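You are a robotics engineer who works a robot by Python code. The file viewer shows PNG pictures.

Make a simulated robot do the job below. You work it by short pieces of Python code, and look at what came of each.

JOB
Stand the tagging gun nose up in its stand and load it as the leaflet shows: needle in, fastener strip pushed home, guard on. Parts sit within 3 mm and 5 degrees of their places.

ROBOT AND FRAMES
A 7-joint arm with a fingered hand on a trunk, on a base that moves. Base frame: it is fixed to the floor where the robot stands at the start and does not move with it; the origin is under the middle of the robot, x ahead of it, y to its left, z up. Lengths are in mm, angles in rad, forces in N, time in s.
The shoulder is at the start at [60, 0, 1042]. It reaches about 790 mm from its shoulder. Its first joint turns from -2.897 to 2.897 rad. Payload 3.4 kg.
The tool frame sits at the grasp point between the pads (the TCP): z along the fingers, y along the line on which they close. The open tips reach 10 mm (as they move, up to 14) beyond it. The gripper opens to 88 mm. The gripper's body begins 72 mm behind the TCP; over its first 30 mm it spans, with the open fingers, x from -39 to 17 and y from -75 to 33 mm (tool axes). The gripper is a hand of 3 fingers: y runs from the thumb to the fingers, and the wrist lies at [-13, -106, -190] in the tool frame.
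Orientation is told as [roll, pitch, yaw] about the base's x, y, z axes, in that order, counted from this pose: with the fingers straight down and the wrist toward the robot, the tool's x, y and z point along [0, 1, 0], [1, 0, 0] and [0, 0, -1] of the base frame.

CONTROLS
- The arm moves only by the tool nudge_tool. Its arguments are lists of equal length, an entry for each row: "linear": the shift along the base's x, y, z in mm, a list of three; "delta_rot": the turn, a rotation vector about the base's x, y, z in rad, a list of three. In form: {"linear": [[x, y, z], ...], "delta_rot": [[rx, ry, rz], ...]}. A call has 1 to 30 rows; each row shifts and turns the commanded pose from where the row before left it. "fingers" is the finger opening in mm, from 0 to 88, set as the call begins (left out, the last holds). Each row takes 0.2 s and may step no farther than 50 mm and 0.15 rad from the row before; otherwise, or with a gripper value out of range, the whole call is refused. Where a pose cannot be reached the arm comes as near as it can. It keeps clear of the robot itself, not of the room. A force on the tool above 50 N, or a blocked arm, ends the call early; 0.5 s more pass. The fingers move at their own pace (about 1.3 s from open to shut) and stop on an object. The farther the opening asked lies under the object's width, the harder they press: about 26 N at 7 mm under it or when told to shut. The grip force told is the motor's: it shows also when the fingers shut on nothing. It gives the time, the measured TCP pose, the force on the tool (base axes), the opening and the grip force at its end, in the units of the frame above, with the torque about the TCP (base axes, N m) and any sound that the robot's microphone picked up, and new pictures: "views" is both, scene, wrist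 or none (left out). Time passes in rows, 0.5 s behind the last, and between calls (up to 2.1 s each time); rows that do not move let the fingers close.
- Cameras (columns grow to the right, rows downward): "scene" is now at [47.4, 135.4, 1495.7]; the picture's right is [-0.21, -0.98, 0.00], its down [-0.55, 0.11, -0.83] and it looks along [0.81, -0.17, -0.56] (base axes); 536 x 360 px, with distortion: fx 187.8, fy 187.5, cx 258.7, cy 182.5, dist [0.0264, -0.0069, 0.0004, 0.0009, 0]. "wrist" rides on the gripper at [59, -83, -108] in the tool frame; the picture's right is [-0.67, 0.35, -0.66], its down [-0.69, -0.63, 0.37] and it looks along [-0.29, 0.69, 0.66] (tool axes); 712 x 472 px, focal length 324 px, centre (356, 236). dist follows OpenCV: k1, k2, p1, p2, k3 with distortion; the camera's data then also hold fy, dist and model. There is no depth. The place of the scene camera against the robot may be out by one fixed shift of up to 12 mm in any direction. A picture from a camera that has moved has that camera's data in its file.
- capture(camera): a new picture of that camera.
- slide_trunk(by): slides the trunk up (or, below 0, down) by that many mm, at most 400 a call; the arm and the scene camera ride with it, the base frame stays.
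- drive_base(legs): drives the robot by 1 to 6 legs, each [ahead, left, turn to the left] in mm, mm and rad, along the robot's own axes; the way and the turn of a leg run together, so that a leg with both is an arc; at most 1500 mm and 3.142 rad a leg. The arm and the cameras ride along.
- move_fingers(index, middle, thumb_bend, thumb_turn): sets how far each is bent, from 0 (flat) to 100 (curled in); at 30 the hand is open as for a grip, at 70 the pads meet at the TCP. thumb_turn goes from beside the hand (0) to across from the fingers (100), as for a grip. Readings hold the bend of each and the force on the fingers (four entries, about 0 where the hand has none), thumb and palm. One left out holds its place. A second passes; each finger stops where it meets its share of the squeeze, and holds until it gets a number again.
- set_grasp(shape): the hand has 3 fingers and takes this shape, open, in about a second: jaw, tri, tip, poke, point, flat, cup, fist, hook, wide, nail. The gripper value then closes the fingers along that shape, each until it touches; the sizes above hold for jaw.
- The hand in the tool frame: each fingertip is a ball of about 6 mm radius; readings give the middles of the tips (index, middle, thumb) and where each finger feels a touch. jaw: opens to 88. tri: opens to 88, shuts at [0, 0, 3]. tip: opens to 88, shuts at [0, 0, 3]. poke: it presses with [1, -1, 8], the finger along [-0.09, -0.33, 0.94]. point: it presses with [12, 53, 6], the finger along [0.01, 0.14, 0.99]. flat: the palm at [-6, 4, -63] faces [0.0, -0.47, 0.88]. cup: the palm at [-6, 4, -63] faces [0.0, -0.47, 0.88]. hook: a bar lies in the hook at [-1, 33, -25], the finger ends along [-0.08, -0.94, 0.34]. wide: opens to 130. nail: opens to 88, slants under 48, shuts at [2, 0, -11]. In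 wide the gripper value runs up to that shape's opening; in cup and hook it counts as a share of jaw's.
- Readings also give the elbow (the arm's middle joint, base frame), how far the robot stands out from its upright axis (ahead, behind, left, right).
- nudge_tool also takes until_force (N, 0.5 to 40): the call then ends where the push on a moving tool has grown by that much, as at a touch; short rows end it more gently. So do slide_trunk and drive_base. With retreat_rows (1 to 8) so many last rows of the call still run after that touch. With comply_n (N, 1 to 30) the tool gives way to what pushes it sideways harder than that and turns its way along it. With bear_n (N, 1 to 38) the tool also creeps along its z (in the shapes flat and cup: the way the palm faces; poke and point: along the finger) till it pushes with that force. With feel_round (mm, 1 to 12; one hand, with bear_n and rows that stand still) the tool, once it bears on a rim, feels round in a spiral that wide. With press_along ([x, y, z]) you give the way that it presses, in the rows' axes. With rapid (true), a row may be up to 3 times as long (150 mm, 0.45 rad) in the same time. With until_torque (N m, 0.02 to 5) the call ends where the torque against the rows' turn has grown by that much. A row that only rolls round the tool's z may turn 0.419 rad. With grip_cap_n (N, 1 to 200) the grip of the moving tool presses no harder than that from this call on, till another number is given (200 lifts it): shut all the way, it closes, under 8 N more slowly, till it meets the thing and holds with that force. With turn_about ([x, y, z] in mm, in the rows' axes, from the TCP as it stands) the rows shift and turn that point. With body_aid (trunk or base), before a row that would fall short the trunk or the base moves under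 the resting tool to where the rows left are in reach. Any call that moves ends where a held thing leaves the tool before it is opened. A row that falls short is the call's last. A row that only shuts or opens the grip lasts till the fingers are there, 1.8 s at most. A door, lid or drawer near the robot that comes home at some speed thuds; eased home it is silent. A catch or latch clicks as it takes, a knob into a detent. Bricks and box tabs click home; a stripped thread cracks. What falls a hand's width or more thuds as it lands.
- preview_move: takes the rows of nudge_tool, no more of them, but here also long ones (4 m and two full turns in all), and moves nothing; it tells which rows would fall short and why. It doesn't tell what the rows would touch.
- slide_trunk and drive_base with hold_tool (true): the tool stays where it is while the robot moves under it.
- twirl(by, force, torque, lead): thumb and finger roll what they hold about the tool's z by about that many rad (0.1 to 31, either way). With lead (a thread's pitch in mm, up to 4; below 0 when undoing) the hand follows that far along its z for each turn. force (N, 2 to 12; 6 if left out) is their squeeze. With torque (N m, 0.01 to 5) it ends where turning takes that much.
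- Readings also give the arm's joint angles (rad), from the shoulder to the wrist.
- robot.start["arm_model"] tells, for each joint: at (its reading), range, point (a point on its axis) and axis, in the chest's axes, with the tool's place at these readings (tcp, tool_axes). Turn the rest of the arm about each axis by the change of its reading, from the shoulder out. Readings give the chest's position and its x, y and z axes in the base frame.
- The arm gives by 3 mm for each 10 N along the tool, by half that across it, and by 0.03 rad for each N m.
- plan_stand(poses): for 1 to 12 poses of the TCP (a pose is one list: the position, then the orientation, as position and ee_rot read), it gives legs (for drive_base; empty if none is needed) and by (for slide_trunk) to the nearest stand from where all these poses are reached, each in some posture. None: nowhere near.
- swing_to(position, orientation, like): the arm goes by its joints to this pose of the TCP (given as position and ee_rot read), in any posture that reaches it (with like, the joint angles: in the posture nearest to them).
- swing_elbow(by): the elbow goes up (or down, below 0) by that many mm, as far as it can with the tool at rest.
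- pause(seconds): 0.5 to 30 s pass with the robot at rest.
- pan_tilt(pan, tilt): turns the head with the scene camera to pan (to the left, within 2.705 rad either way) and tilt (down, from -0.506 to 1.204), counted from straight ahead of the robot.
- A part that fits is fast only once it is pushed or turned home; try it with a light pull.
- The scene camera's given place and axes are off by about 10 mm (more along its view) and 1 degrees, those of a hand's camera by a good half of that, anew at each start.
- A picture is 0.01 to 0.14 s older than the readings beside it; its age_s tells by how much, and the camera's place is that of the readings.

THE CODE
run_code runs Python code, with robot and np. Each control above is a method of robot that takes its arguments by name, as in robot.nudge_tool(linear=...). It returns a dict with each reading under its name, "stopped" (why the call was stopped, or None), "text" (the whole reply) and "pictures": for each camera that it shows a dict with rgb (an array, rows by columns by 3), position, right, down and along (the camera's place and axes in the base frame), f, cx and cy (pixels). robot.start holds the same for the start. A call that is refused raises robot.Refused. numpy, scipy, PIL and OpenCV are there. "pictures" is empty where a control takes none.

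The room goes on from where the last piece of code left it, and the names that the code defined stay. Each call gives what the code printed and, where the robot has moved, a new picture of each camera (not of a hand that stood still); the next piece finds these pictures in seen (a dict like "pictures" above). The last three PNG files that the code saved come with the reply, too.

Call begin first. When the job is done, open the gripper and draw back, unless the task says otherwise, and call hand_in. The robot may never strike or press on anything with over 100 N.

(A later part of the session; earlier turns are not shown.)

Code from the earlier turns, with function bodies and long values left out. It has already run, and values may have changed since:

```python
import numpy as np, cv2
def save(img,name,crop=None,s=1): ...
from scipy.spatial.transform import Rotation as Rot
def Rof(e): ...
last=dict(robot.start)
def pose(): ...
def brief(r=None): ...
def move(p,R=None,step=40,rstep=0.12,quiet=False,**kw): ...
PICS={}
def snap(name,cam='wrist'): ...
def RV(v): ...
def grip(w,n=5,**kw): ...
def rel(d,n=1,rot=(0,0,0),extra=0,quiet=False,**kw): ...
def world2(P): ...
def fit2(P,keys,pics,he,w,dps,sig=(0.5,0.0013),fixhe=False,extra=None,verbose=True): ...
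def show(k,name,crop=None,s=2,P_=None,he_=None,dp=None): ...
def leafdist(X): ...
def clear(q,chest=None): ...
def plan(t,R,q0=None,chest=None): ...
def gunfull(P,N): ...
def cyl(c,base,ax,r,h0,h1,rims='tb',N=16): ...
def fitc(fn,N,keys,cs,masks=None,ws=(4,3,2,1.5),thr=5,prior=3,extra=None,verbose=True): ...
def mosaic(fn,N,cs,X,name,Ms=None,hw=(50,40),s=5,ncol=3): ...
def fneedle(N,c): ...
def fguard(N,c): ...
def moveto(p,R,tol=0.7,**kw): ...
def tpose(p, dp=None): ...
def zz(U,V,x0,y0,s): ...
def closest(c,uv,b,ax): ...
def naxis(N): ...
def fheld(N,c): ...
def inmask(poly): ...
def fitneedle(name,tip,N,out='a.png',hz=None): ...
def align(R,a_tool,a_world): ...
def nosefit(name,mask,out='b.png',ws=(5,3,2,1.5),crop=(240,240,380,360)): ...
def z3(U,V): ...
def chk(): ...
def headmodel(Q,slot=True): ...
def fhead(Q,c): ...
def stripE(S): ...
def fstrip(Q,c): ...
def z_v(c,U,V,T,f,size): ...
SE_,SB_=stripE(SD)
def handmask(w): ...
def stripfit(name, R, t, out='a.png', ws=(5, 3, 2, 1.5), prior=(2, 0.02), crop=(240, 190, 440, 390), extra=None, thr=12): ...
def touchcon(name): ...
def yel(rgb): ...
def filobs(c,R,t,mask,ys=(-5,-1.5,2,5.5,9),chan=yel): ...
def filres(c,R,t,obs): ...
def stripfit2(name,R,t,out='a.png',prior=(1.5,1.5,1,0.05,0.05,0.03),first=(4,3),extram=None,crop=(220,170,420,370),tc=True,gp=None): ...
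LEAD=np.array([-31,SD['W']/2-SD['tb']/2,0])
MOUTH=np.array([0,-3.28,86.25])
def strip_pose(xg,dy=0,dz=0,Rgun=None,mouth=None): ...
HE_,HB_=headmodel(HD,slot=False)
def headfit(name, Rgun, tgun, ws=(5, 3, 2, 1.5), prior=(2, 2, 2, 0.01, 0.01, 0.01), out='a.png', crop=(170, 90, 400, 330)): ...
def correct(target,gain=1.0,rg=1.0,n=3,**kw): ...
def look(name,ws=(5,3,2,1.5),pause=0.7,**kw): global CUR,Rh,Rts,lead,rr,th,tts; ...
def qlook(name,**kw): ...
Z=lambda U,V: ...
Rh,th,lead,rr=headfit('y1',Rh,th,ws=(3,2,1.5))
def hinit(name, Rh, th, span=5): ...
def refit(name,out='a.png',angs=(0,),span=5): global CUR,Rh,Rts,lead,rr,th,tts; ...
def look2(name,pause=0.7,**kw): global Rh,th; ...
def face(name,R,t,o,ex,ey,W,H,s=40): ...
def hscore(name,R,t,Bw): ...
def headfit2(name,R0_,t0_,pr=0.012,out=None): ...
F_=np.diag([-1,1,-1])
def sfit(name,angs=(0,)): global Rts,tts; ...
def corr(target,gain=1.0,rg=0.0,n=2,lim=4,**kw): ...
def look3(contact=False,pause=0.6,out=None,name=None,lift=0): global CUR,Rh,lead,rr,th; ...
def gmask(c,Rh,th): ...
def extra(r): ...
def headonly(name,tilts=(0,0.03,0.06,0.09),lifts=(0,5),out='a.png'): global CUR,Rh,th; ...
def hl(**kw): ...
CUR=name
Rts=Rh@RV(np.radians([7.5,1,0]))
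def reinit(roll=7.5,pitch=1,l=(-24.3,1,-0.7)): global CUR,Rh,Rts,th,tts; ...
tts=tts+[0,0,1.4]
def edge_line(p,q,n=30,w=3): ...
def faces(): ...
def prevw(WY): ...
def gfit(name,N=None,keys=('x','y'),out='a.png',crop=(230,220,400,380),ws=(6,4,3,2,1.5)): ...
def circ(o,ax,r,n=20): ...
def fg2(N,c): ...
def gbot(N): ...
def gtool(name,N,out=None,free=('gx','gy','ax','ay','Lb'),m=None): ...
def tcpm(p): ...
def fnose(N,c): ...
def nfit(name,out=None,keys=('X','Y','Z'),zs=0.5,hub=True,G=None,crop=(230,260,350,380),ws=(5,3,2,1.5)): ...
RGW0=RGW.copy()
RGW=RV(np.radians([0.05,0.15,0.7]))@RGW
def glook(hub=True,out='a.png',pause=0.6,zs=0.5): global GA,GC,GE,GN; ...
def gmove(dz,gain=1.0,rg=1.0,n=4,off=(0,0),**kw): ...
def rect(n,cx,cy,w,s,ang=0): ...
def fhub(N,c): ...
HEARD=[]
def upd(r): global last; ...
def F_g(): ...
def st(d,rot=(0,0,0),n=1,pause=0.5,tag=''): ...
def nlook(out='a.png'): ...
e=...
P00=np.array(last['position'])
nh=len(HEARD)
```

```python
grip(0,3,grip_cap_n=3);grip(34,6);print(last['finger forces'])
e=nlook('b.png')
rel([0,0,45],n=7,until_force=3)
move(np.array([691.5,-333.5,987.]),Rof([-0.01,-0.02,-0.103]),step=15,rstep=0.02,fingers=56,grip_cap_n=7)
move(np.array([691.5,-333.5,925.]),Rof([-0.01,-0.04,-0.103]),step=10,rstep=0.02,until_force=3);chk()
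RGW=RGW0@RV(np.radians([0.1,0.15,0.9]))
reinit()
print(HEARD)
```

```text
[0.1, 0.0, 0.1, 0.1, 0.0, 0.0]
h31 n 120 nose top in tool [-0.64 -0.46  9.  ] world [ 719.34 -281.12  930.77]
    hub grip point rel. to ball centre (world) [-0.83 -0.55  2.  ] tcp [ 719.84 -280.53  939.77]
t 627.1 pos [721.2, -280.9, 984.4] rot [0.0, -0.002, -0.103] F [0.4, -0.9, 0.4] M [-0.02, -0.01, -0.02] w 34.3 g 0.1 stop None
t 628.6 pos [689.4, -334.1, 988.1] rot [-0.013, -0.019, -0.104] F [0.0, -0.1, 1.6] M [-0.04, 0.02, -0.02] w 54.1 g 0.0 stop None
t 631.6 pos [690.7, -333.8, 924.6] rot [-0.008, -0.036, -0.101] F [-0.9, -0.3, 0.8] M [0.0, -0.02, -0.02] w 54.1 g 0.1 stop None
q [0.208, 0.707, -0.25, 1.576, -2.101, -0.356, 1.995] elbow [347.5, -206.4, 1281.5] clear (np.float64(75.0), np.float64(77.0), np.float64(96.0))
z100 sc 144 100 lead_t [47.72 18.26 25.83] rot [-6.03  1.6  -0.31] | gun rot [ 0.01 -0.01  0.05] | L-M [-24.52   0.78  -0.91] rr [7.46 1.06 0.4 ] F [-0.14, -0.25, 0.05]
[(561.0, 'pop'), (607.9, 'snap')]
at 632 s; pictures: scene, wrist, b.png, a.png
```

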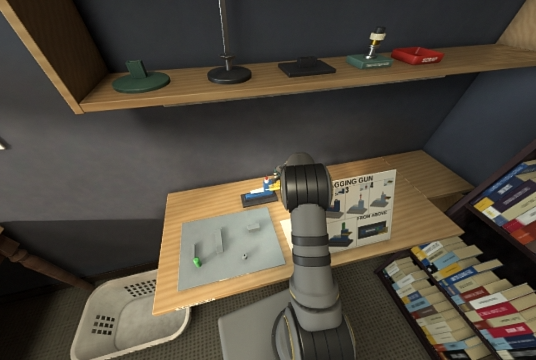

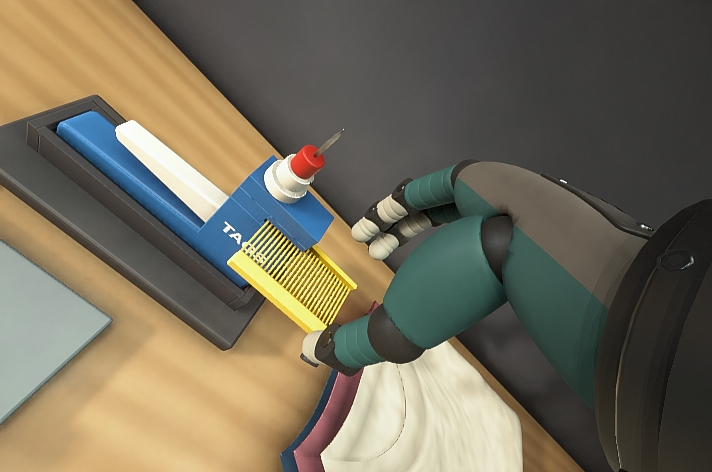

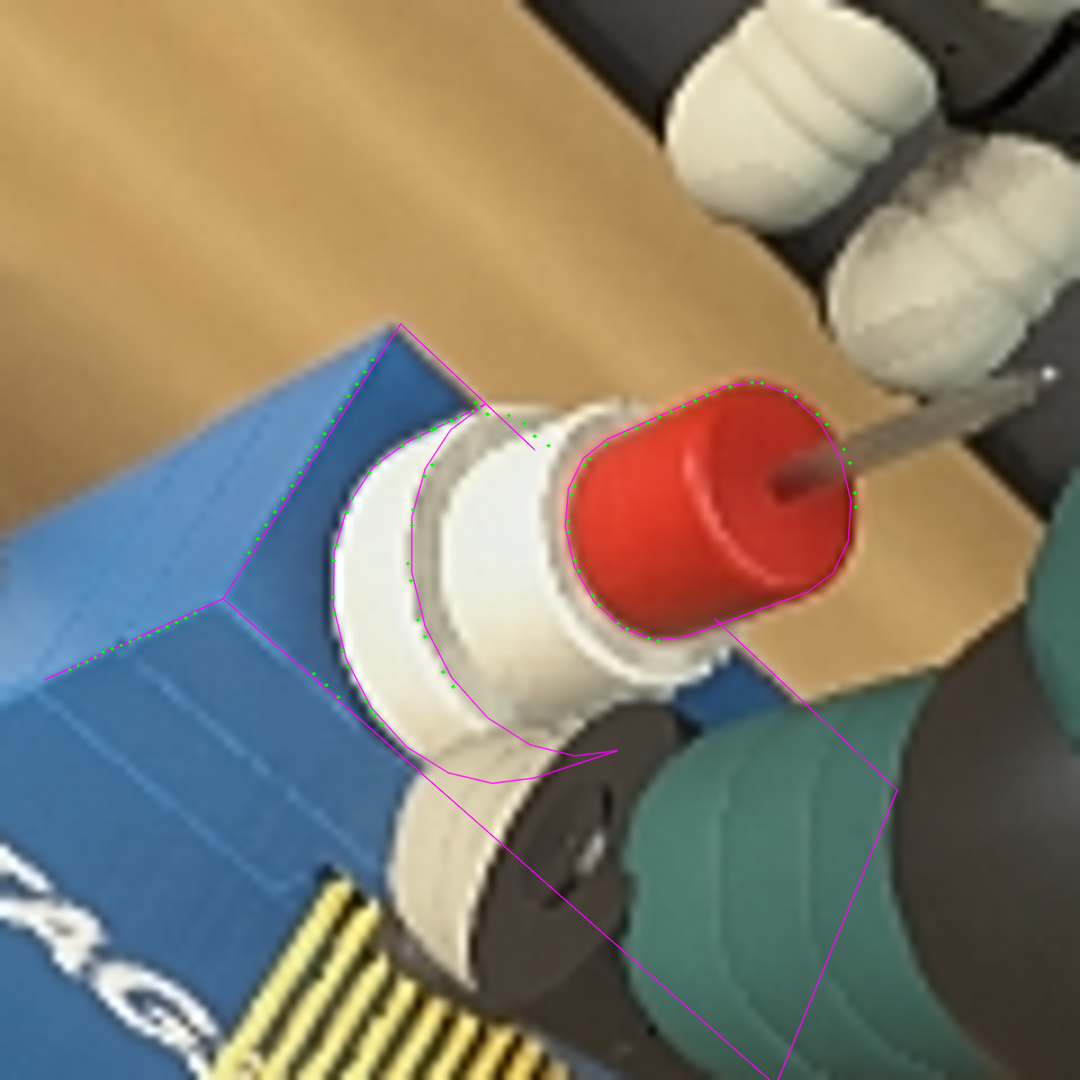

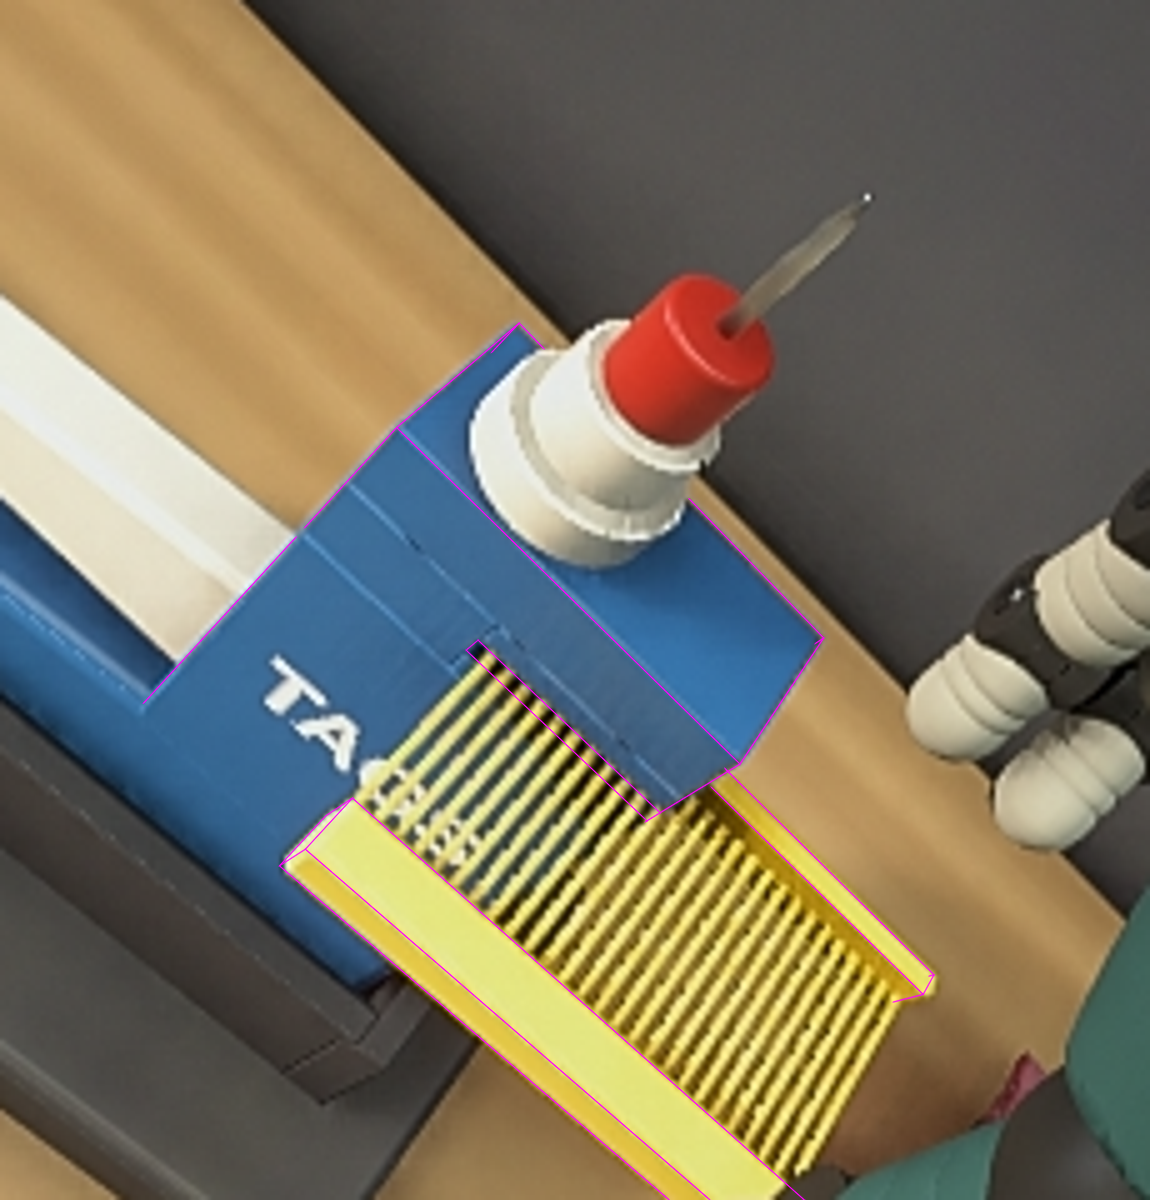

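```python
def togrip(tgt=(-0.3,19.0,3.9),roll=-3.6,n=8):
    R1=PICS[CUR]['tR'];cur=Rot.from_matrix(Rts@F_).as_rotvec()[0]*57.3
    rv=RGW[:,0]*np.radians(roll-cur);pt=R1@(tts+Rts@[15.5,18.7,0]);d=pt-RV(rv)@R1@np.array(tgt)
    print('move',d,roll-cur);rel(d,n=n,rot=rv,until_force=2);chk()
togrip();reinit();faces()
f0=tts+Rts@[15.5,18.7,0]
if np.abs(f0-[-0.3,19,3.9]).max()>0.7:
    togrip(roll=Rot.from_matrix(Rts@F_).as_rotvec()[0]*57.3,n=2);reinit();faces()
```

```text
move [  1.86   1.18 -23.84] 2.43324238030235
t 634.6 pos [694.8, -331.2, 899.9] rot [-0.008, -0.081, -0.106] F [-0.6, 0.2, -0.2] M [-0.01, -0.02, 0.02] w 54.1 g 0.1 stop None
q [0.346, 0.749, -0.066, 1.599, -1.932, -0.237, 1.747] elbow [349.3, -232.5, 1275.4] clear (np.float64(49.0), np.float64(58.0), np.float64(109.0))
z101 sc 140 104 lead_t [45.7  15.86  2.32] rot [-3.57  1.17 -0.36] | gun rot [ 0.02 -0.06  0.07] | L-M [-24.41   1.12  -0.99] rr [7.56 0.65 0.15] F [-0.02, 0.16, -0.27]
Traceback (most recent call last):
  File "code175", line 5, in <module>
    togrip();reinit();faces()
                      ~~~~~^^
  File "code143", line 1, in faces
    def faces(): print('    faces',tts+Rts@[15.5,18.7,0],tts+Rts@[15.5,-18.7,0],last['finger forces'],last['touch'])
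                                                                                                      ~~~~^^^^^^^^^
KeyError: 'touch'
at 635 s; pictures: scene, wrist, a.png
```

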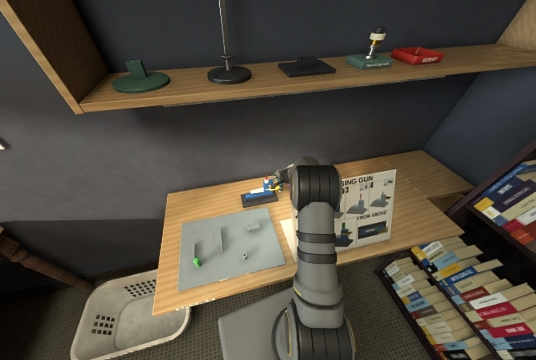

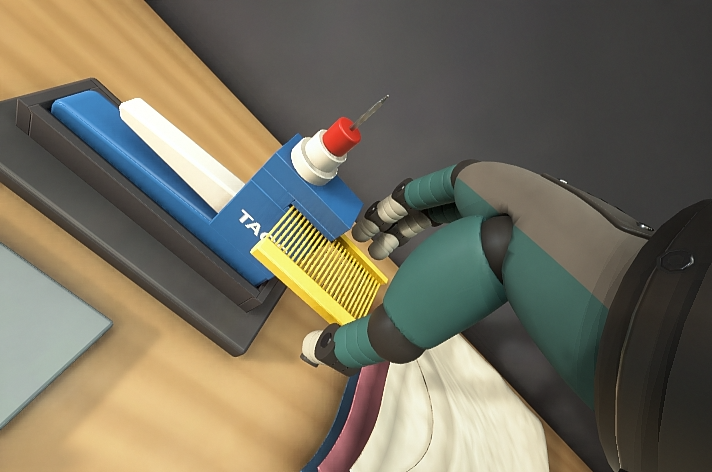

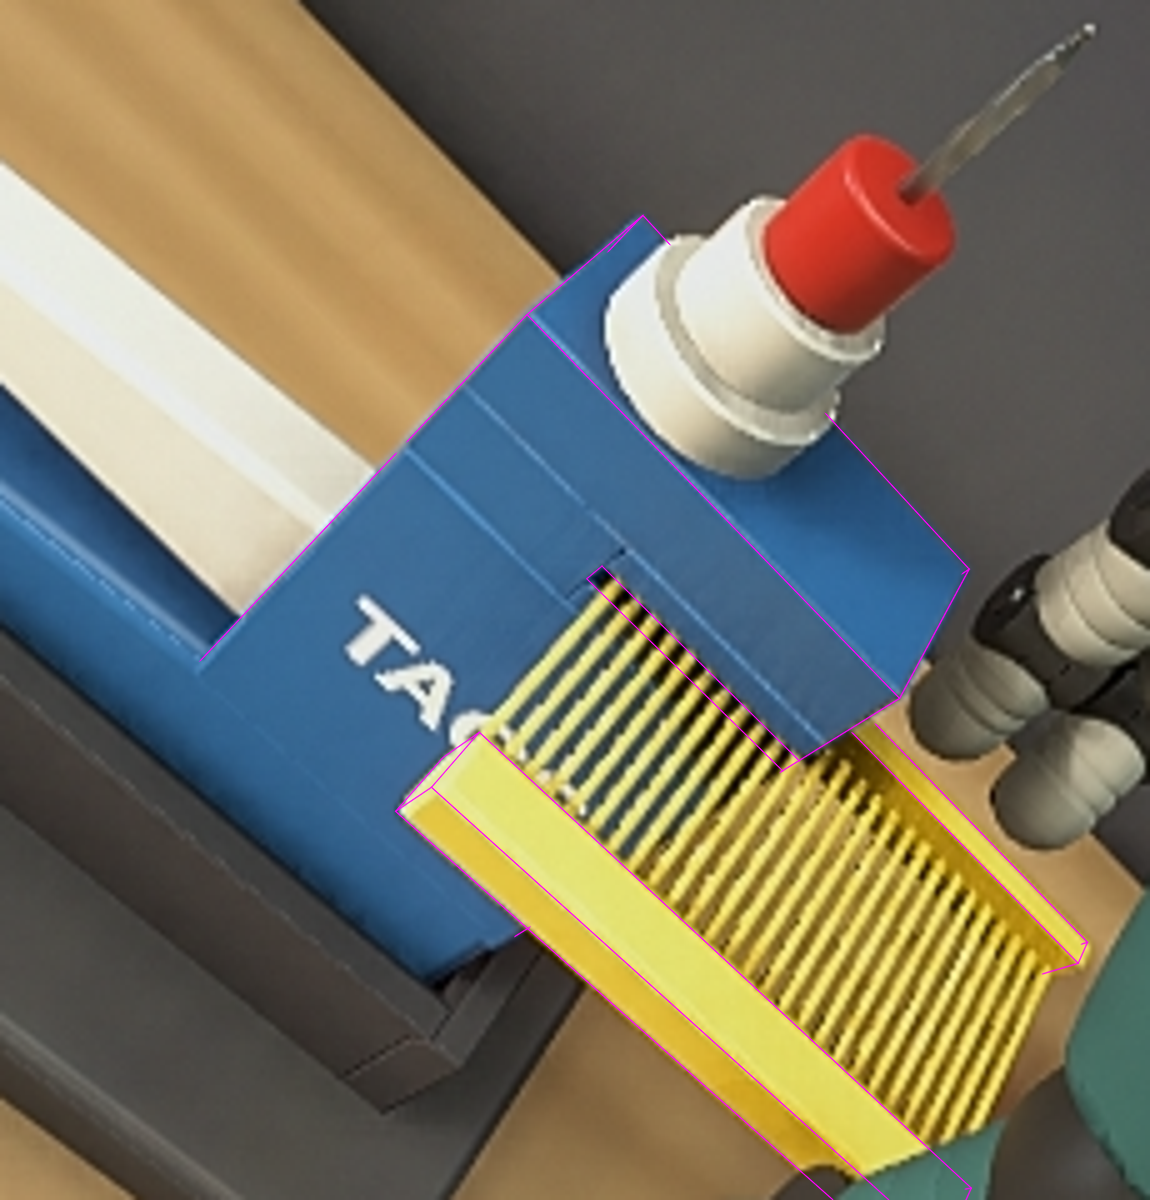

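```python
print(pose() if callable(pose) else pose)
print({k:v for k,v in last.items() if k not in('pictures','text')})
```

```text
(array([ 694.7, -331.1,  900.3]), array([[ 0.11,  0.99,  0.08],
       [ 0.99, -0.11, -0.02],
       [-0.01,  0.08, -1.  ]]))
{'stopped': None, 'time': 635.4, 'position': [694.7, -331.1, 900.3], 'ee_rot': [-0.008, -0.081, -0.106], 'ft_force': [-0.8, -0.6, -0.1], 'mean force': [-0.02, 0.16, -0.27], 'moment': [-0.02, -0.01, 0.03], 'gripper_width': 54.1, 'grip_force': 0.0, 'shape': 'tri', 'bend': [45.0, 45.0, 46.0, 100.0], 'finger forces': [0.1, 0.0, 0.0, 0.0, 0.0, 0.1], 'fingertips': [[7.1, 33.9, 2.4], [-6.9, 33.9, 3.3], [-0.3, -33.9, 3.2]], 'joint angles': [0.346, 0.747, -0.066, 1.6, -1.932, -0.237, 1.747], 'elbow': [347.8, -227.7, 1275.2], 'trunk travel left (down, up)': [-580.0, 10.0], 'robot x, y, heading': [98.1, -156.5, 0.001], 'stands out': [651.0, 246.0, 266.0, 264.0], 'chest position': [100.1, -156.7, 1105.3], 'chest axes': [[1.0, -0.0029, 0.0], [0.0029, 1.0, -0.0002], [0.0, 0.0002, 1.0]], 'head pan, tilt': [-0.349, 0.798]}
at 635 s; pictures: none, as the robot has not moved
```

```python
def faces(): print('    faces',tts+Rts@[15.5,18.7,0],tts+Rts@[15.5,-18.7,0],last['finger forces'],last.get('touch'))
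reinit(); faces()
print(list(PICS.keys())[:60])
print(SB_,HB_,LEAD,MOUTH)
import os;print([f for f in os.listdir('.') if f.endswith('png')])
```

```text
z102 sc 139 104 lead_t [45.66 15.89  2.3 ] rot [-3.61  1.15 -0.31] | gun rot [ 0.02 -0.07  0.07] | L-M [-24.38   1.16  -1.  ] rr [7.6  0.64 0.1 ] F [-0.12, -0.16, -0.06]
    faces [-0.82 17.63  3.13] [ -1.   -19.7    5.48] [0.0, 0.1, 0.0, 0.0, 0.1, 0.0] None
['leaf1', 'start', 'leaf2', 'leaf3', 'm1', 'down', 'c0', 'c1', 'c2', 'c3', 'c4', 'c5', 'c6', 'c7', 'c8', 'c9', 'jaw45', 'jaw37', 'jaw10', 'tip10', 'pp1', 'pp2', 'g1', 'g2', 'g3', 'g4', 'g5', 'g6', 'g7', 'g8', 'g9', 'g10', 'g11', 'g12', 's1', 'sc1', 'd0', 'e1', 'e2', 'e3', 'tri6', 'n1', 'n2', 'n3', 'n4', 'n5', 'n6', 'n7', 'n8', 'n9', 'n10', 'n11', 'n12', 'n13', 'right', 'd1', 't1', 't2', 'u1', 'u2']
[((np.float64(-30.985235896404212), np.float64(15.761241216907568), np.float64(-4.603498972284508)), (np.float64(30.985235896404212), np.float64(18.729553048993488), np.float64(4.603498972284508))), ((np.float64(-30.985235896404212), np.float64(-18.729553048993488), np.float64(-3.470979115495657)), (np.float64(30.985235896404212), np.float64(-12.053438096408307), np.float64(3.470979115495657))), ((np.float64(-30.485235896404212), np.float64(-18.729553048993488), -0.9), (np.float64(30.485235896404212), np.float64(18.729553048993488), 0.9))] [((np.float64(-45.211352179389245), -10.5, 80.7), (0, np.float64(11.240791890264367), 102.0)), ((np.float64(-45.211352179389245), -10.5, 0), (0, np.float64(10.496588070099225), 80.7)), ((-112, -6, 36), (np.float64(-45.211352179389245), 6, 55)), ((np.float64(-41.15536652964616), np.float64(-3.370871618064789), 102.0), (np.float64(-22.019366529646156), np.float64(4.533128381935212), 109.4)), ((np.float64(-35.53936652964616), np.float64(-8.98687161806479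), 102.0), (np.float64(-27.635366529646156), np.float64(10.149128381935213), 109.4)), ((np.float64(-38.867366529646155), np.float64(-6.698871618064787), 102.0), (np.float64(-24.30736652964616), np.float64(7.861128381935211), 109.4)), ((np.float64(-39.22336652964616), np.float64(-2.572871618064789), 102.0), (np.float64(-23.951366529646158), np.float64(3.735128381935212), 118.0)), ((np.float64(-34.74136652964616), np.float64(-7.054871618064789), 102.0), (np.float64(-28.433366529646158), np.float64(8.217128381935213), 118.0)), ((np.float64(-37.397366529646156), np.float64(-5.2288716180647885), 102.0), (np.float64(-25.77736652964616), np.float64(6.3911283819352125), 118.0)), ((np.float64(-37.38336652964616), np.float64(-1.8128716180647886), 102.0), (np.float64(-25.791366529646158), np.float64(2.9751283819352117), 129.0)), ((np.float64(-33.98136652964616), np.float64(-5.214871618064788), 102.0), (np.float64(-29.193366529646156), np.float64(6.377128381935212), 129.0)), ((np.float64(-35.99736652964616), np.float64(-3.8288716180647877), 102.0), (np.float64(-27.177366529646157), np.float64(4.991128381935211), 129.0))] [-31.    17.25   0.  ] [ 0.   -3.28 86.25]
['t.png', 'a.png', 'c.png', 'b.png']
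at 636 s; pictures: scene, wrist, a.png
```

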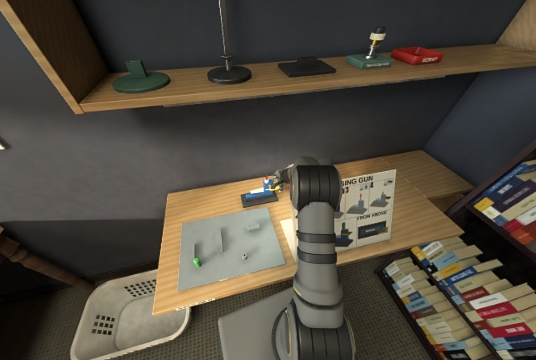

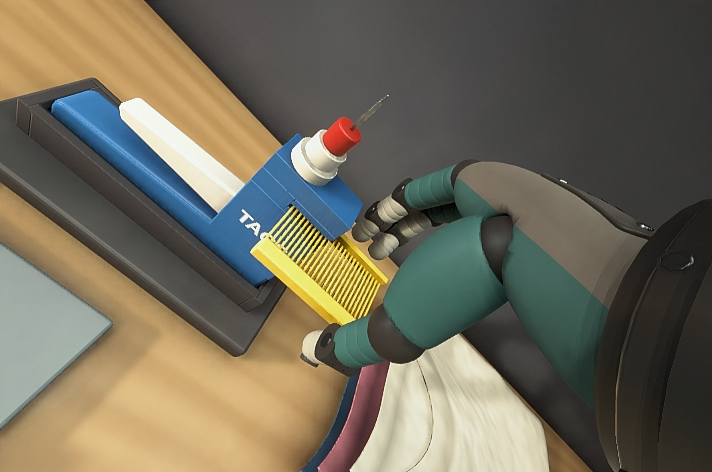

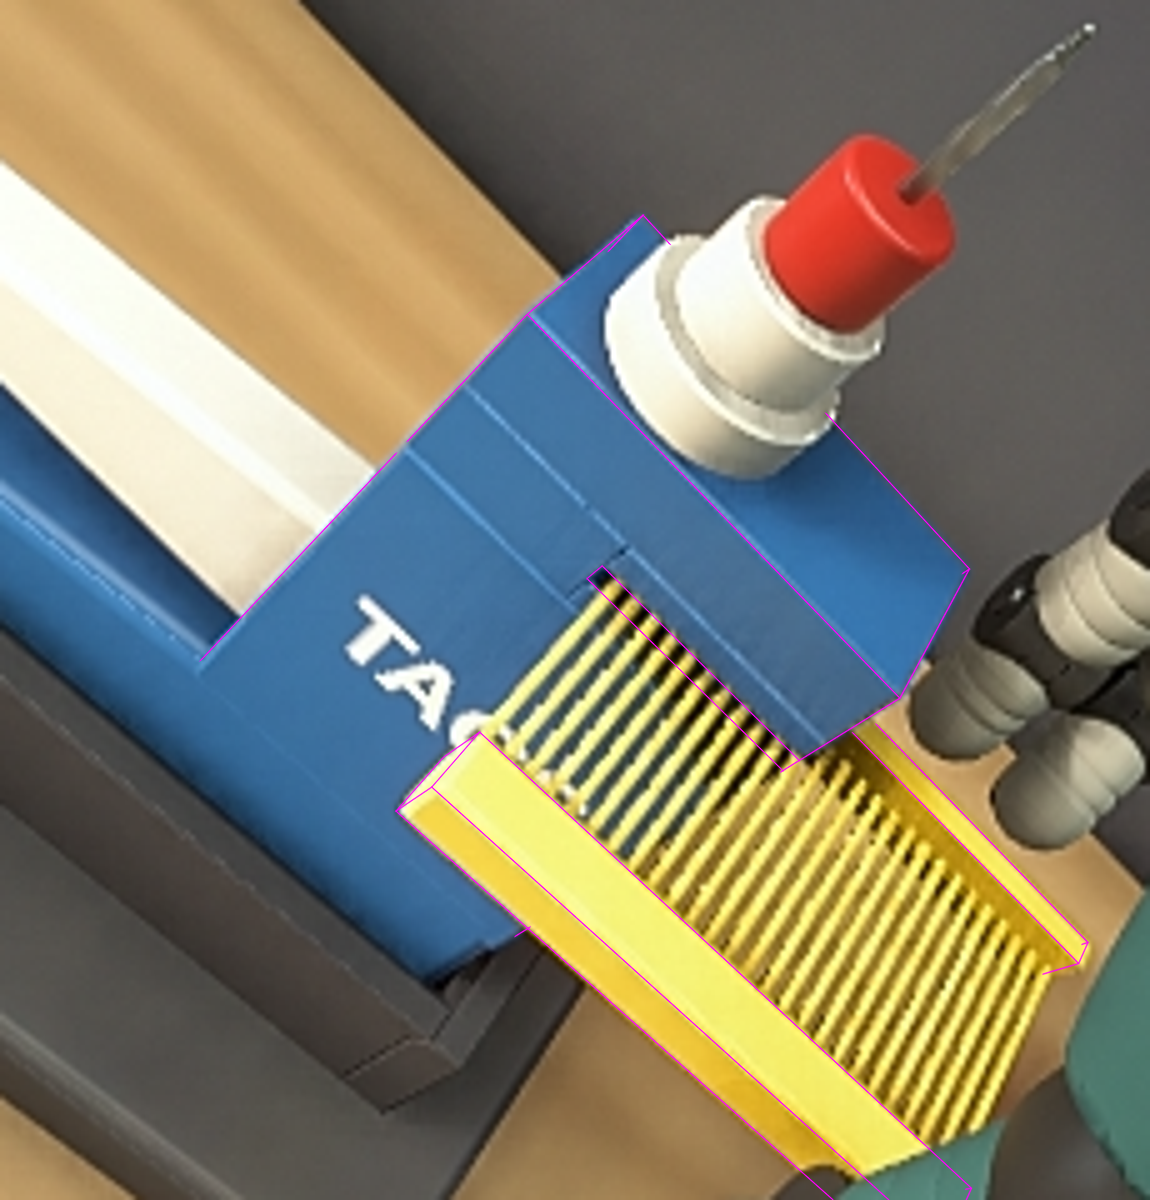

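```python
from PIL import Image
for n,o in zip(['leaf2','leaf3'],['a.png','b.png']):
    im=Image.fromarray(PICS[n]['rgb']);print(im.size)
    im.resize((im.width*2,im.height*2),Image.LANCZOS).save(o)
print([k for k in PICS if k.startswith('leaf') or k.startswith('L')])
```

```text
(712, 472)
(712, 472)
['leaf1', 'leaf2', 'leaf3']
at 636 s; pictures: a.png, b.png
```

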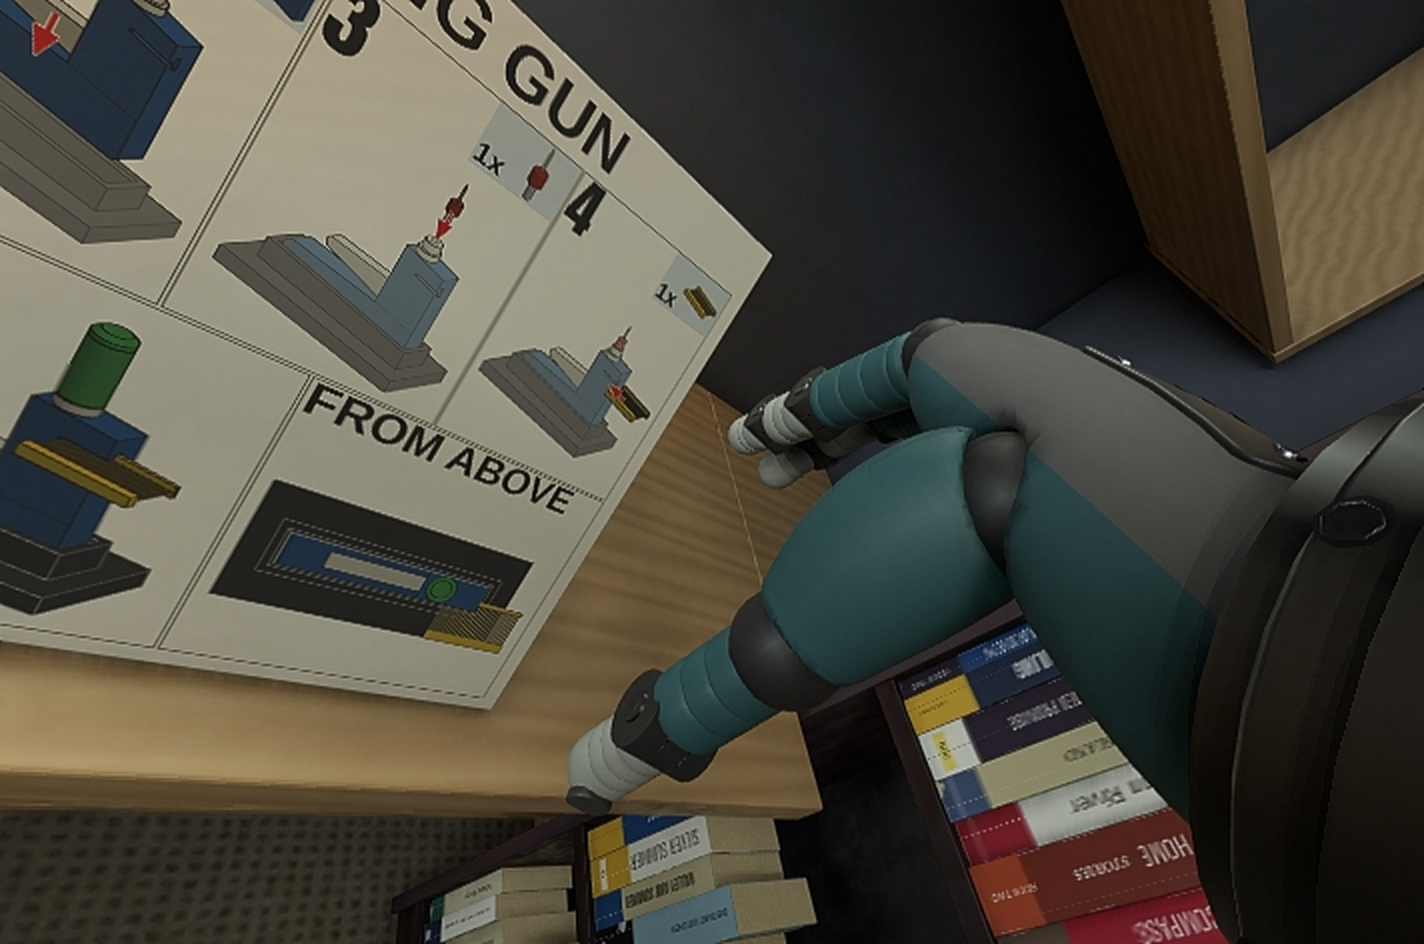

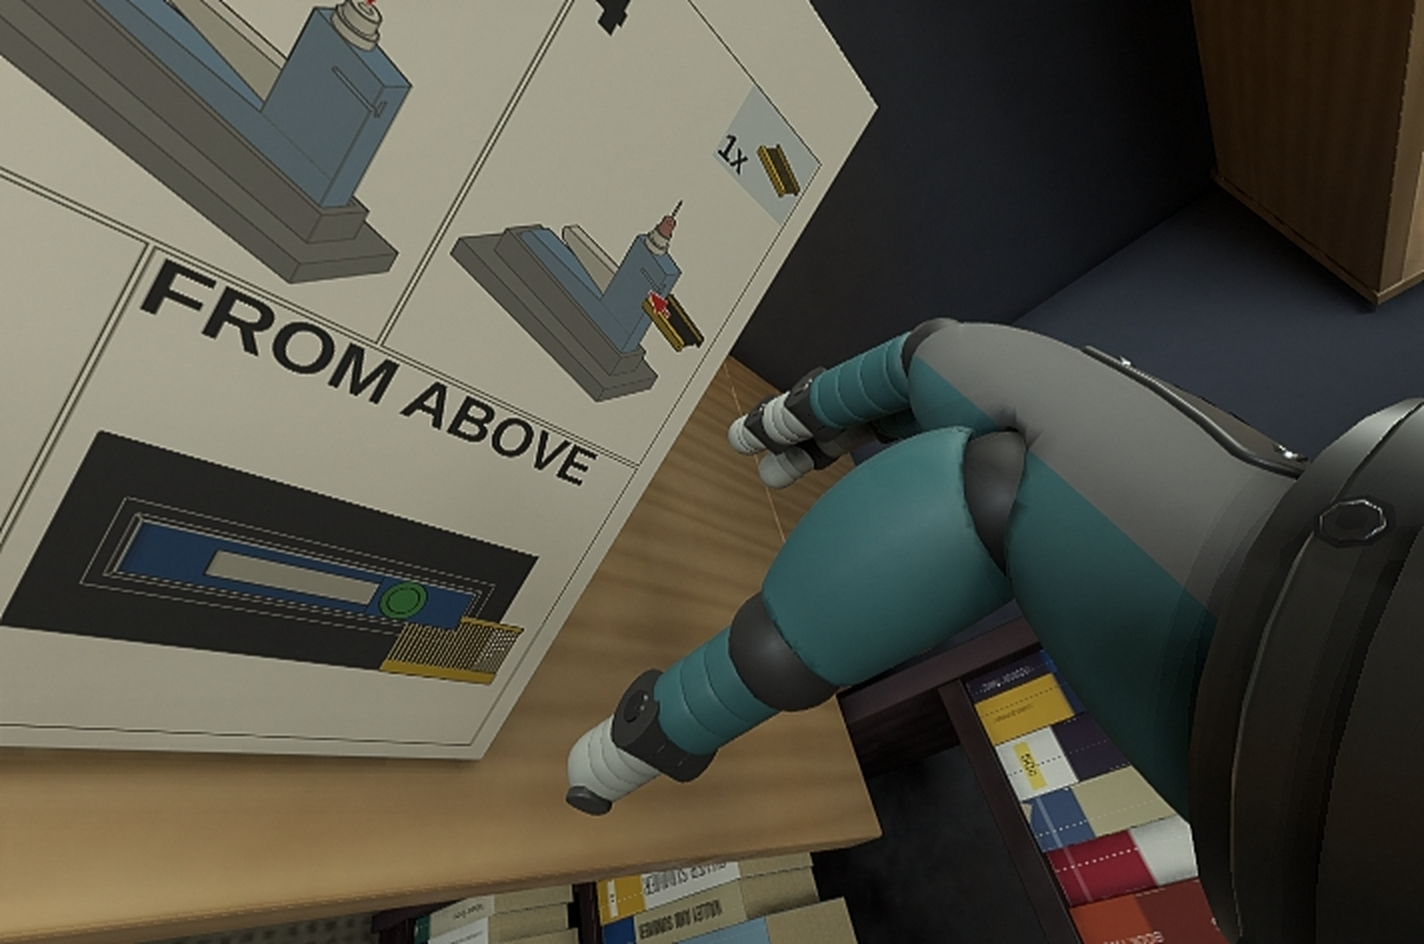

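```python
togrip(roll=Rot.from_matrix(Rts@F_).as_rotvec()[0]*57.3,n=2); reinit(); faces()
```

```text
move [-1.47 -0.36  0.66] 0.0
t 636.9 pos [691.8, -332.3, 902.3] rot [-0.008, -0.081, -0.106] F [-0.2, 0.0, 0.1] M [-0.03, 0.04, 0.01] w 54.1 g 0.0 stop None
q [0.349, 0.742, -0.063, 1.604, -1.93, -0.236, 1.742] elbow [348.5, -229.8, 1274.7] clear (np.float64(50.0), np.float64(58.0), np.float64(108.0))
z103 sc 139 99 lead_t [46.22 17.1   3.08] rot [-3.66  1.16 -0.28] | gun rot [ 0.02 -0.06  0.06] | L-M [-24.4    1.1   -0.93] rr [7.65 0.64 0.08] F [-0.1, 0.11, -0.17]
    faces [-0.26 18.81  3.92] [ -0.42 -18.51   6.31] [0.0, 0.0, 0.1, 0.1, 0.1, 0.0] None
at 638 s; pictures: scene, wrist, a.png
```

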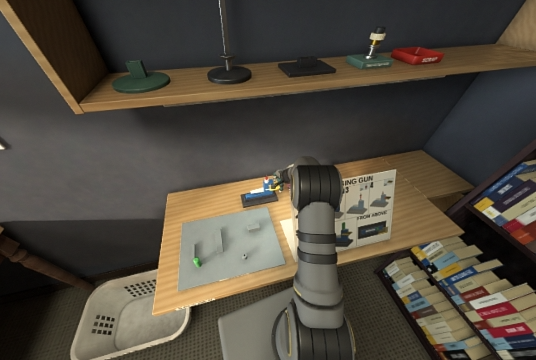

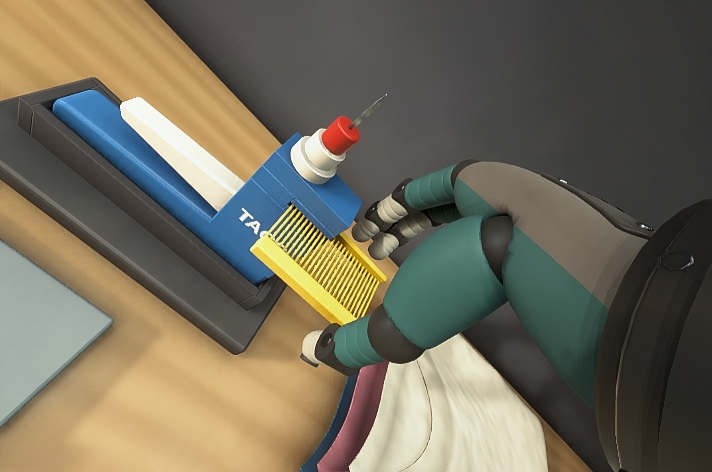

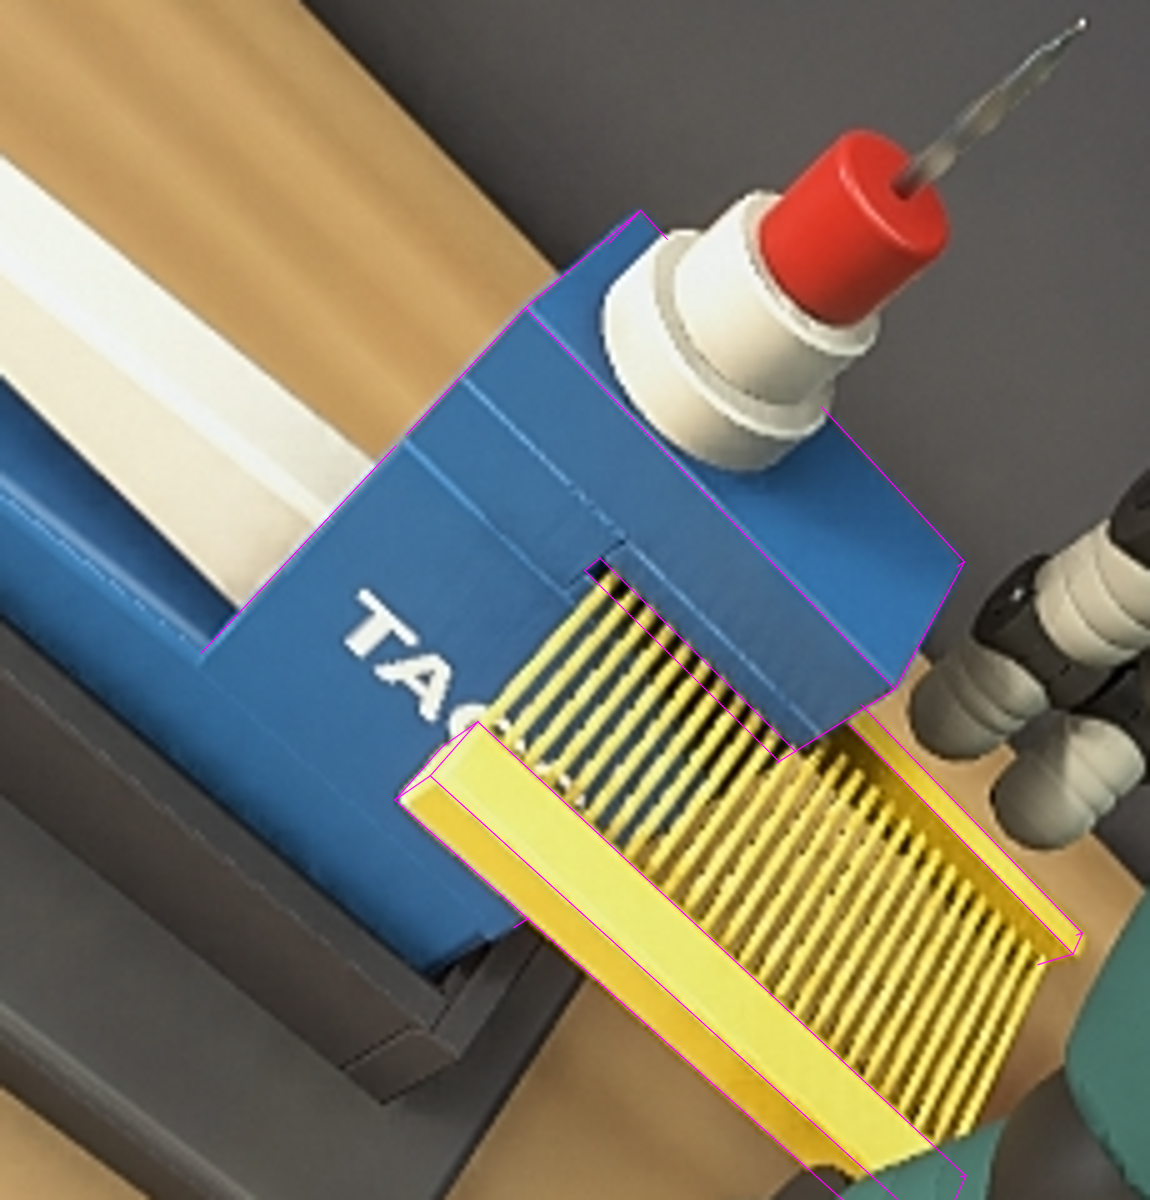

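```python
grip(20,9,grip_cap_n=7);brief()
look3(contact=True,out='a.png');faces();print(last['fingertips'],F_g())
```

```text
t 640.2 pos [691.6, -332.2, 902.2] rot [-0.008, -0.081, -0.106] F [-0.7, -1.4, 1.0] M [0.02, 0.0, 0.01] w 32.9 g 7.3 stop None
z104 sc 92 113 lead_t [46.34 16.07  2.72] rot [-1.22  1.4  -0.39] | gun rot [ 0.14 -0.07  0.55] | L-M [-24.49   1.15  -0.95] rr [ 5.1   0.88 -0.3 ] F [0.01, -0.33, 0.37]
    faces [-0.13 17.85  3.82] [ -0.38 -19.54   4.62] [3.5, 3.4, 0.0, 0.0, 6.8, 0.0] [[7.3, 17.8, 3.0], [-7.5, 17.6, 2.4], [0.2, -20.4, 1.5]]
[[7.1, 22.1, 2.9], [-7.3, 22.5, 3.2], [0.4, -23.8, 1.5]] [0.33 0.05 0.37]
at 641 s; pictures: scene, wrist, a.png
```

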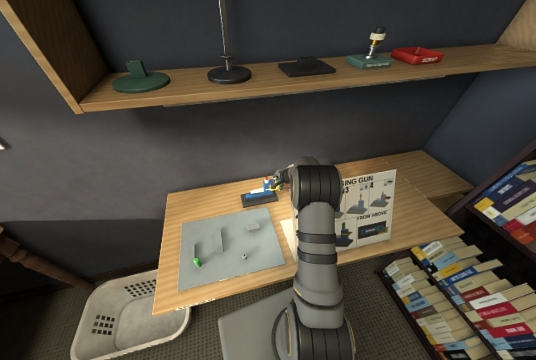

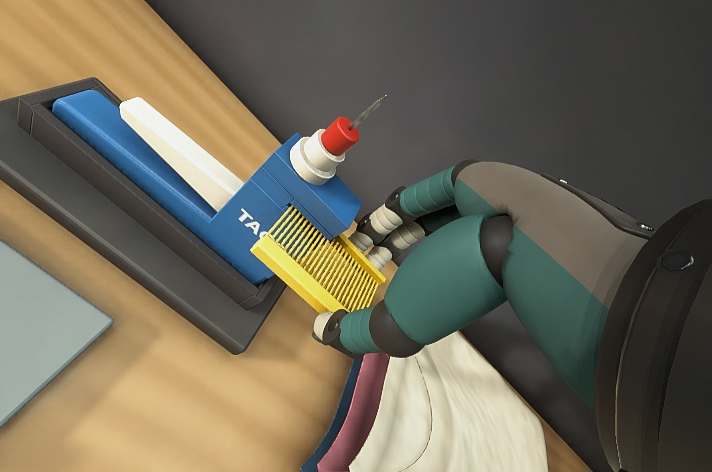

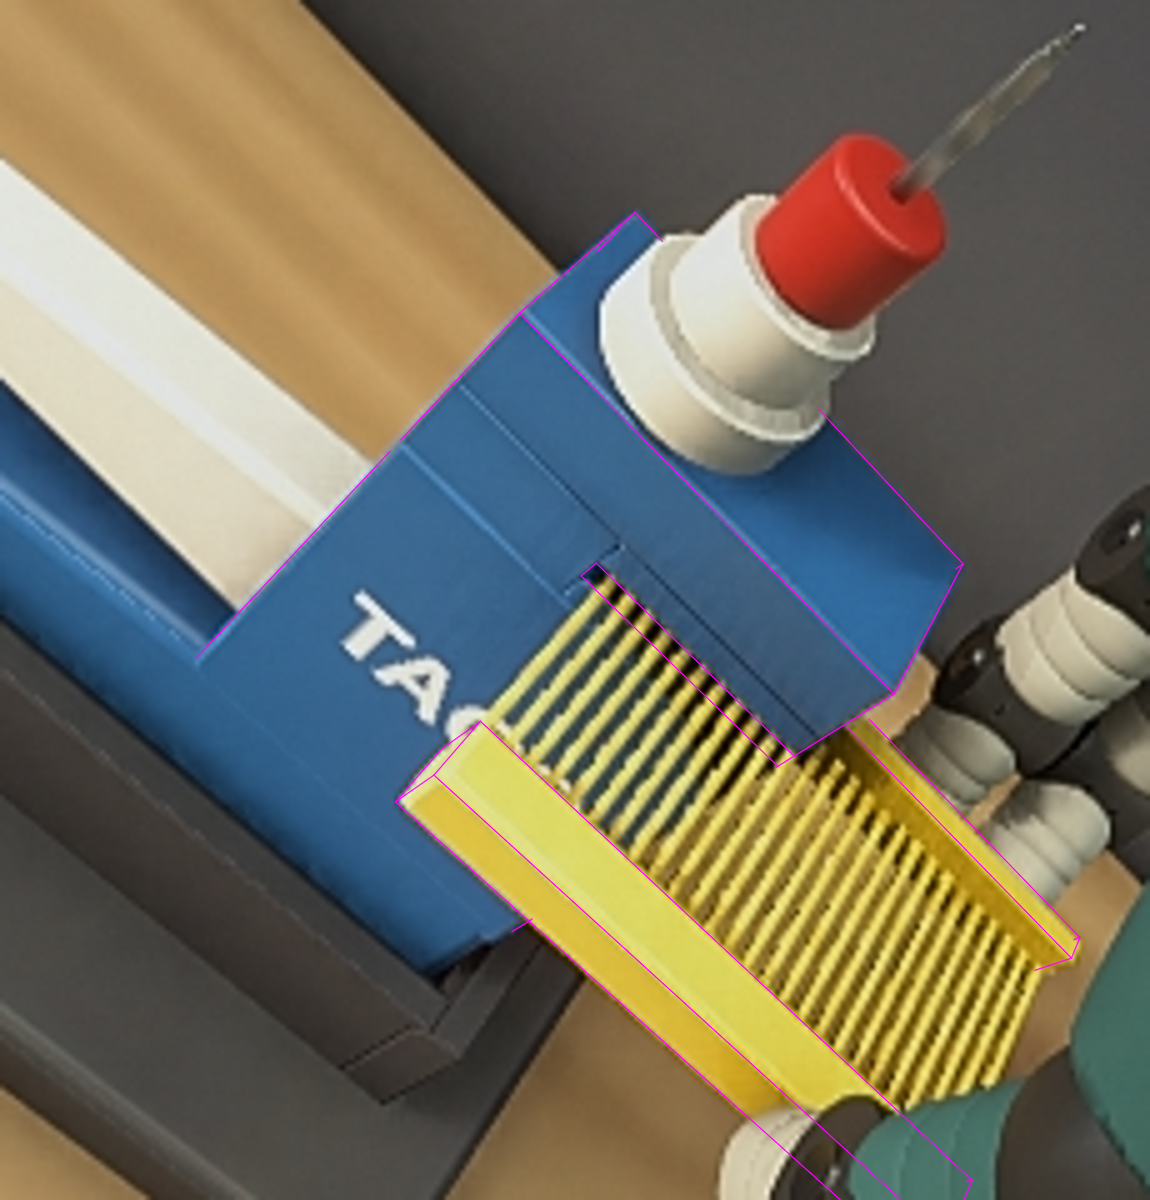

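```python
def rotabout(rv,pt,n=4,d=(0,0,0)):
    R1=pose()[1];piv=R1@np.array(pt,float)
    return rel(piv-RV(rv)@piv+RGW@np.array(d,float),n=n,rot=rv,quiet=True)
rotabout(-RGW[:,0]*np.radians(rr[0]-0.2),[0,17,3],n=6)
look3(contact=True);faces();print(F_g());chk()
```

```text
z105 sc 98 115 lead_t [46.35 15.87  2.36] rot [-1.61  1.47 -0.53] | gun rot [ 0.09 -0.03  0.23] | L-M [-24.72   0.24  -0.91] rr [0.55 1.06 0.23] F [0.02, -0.04, -0.07]
    faces [-0.12 17.78  3.5 ] [ -0.45 -19.61   4.56] [3.3, 3.4, 0.0, 0.0, 6.8, 0.0] [[7.2, 18.0, 3.2], [-7.1, 18.6, 2.7], [0.2, -20.3, 1.9]]
[ 0.04  0.02 -0.07]
q [0.176, 0.784, -0.286, 1.524, -2.108, -0.38, 2.035] elbow [360.8, -203.9, 1270.2] clear (np.float64(66.0), np.float64(76.0), np.float64(111.0))
at 643 s; pictures: scene, wrist
```

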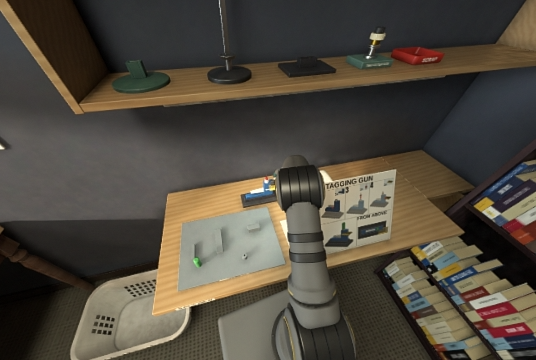

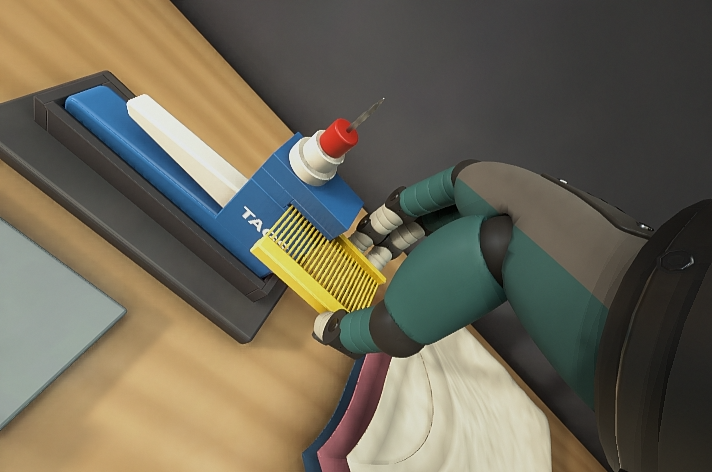

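```python
grip(16,5,grip_cap_n=20);brief()
look3(contact=True);faces();print(F_g(),last['fingertips'])
```

```text
t 644.3 pos [693.1, -332.4, 902.8] rot [-0.006, 0.006, -0.104] F [-0.3, 0.0, 0.6] M [0.01, -0.02, 0.0] w 30.1 g 20.5 stop None
z106 sc 95 116 lead_t [46.43 15.74  2.88] rot [-2.37  0.31 -0.55] | gun rot [ 0.15 -0.02  0.27] | L-M [-24.71   0.44  -1.46] rr [ 1.24 -0.1   0.22] F [0.06, -0.11, -0.06]
    faces [-0.05 17.64  3.07] [ -0.4  -19.73   4.61] [10.1, 8.6, 0.1, 0.0, 18.5, 0.0] [[7.6, 17.5, 3.2], [-8.3, 16.8, 3.3], [0.7, -19.7, 2.6]]
[ 0.1   0.07 -0.06] [[8.0, 21.7, 3.3], [-8.3, 20.8, 3.0], [-0.2, -23.6, 2.0]]
at 645 s; pictures: scene, wrist
```

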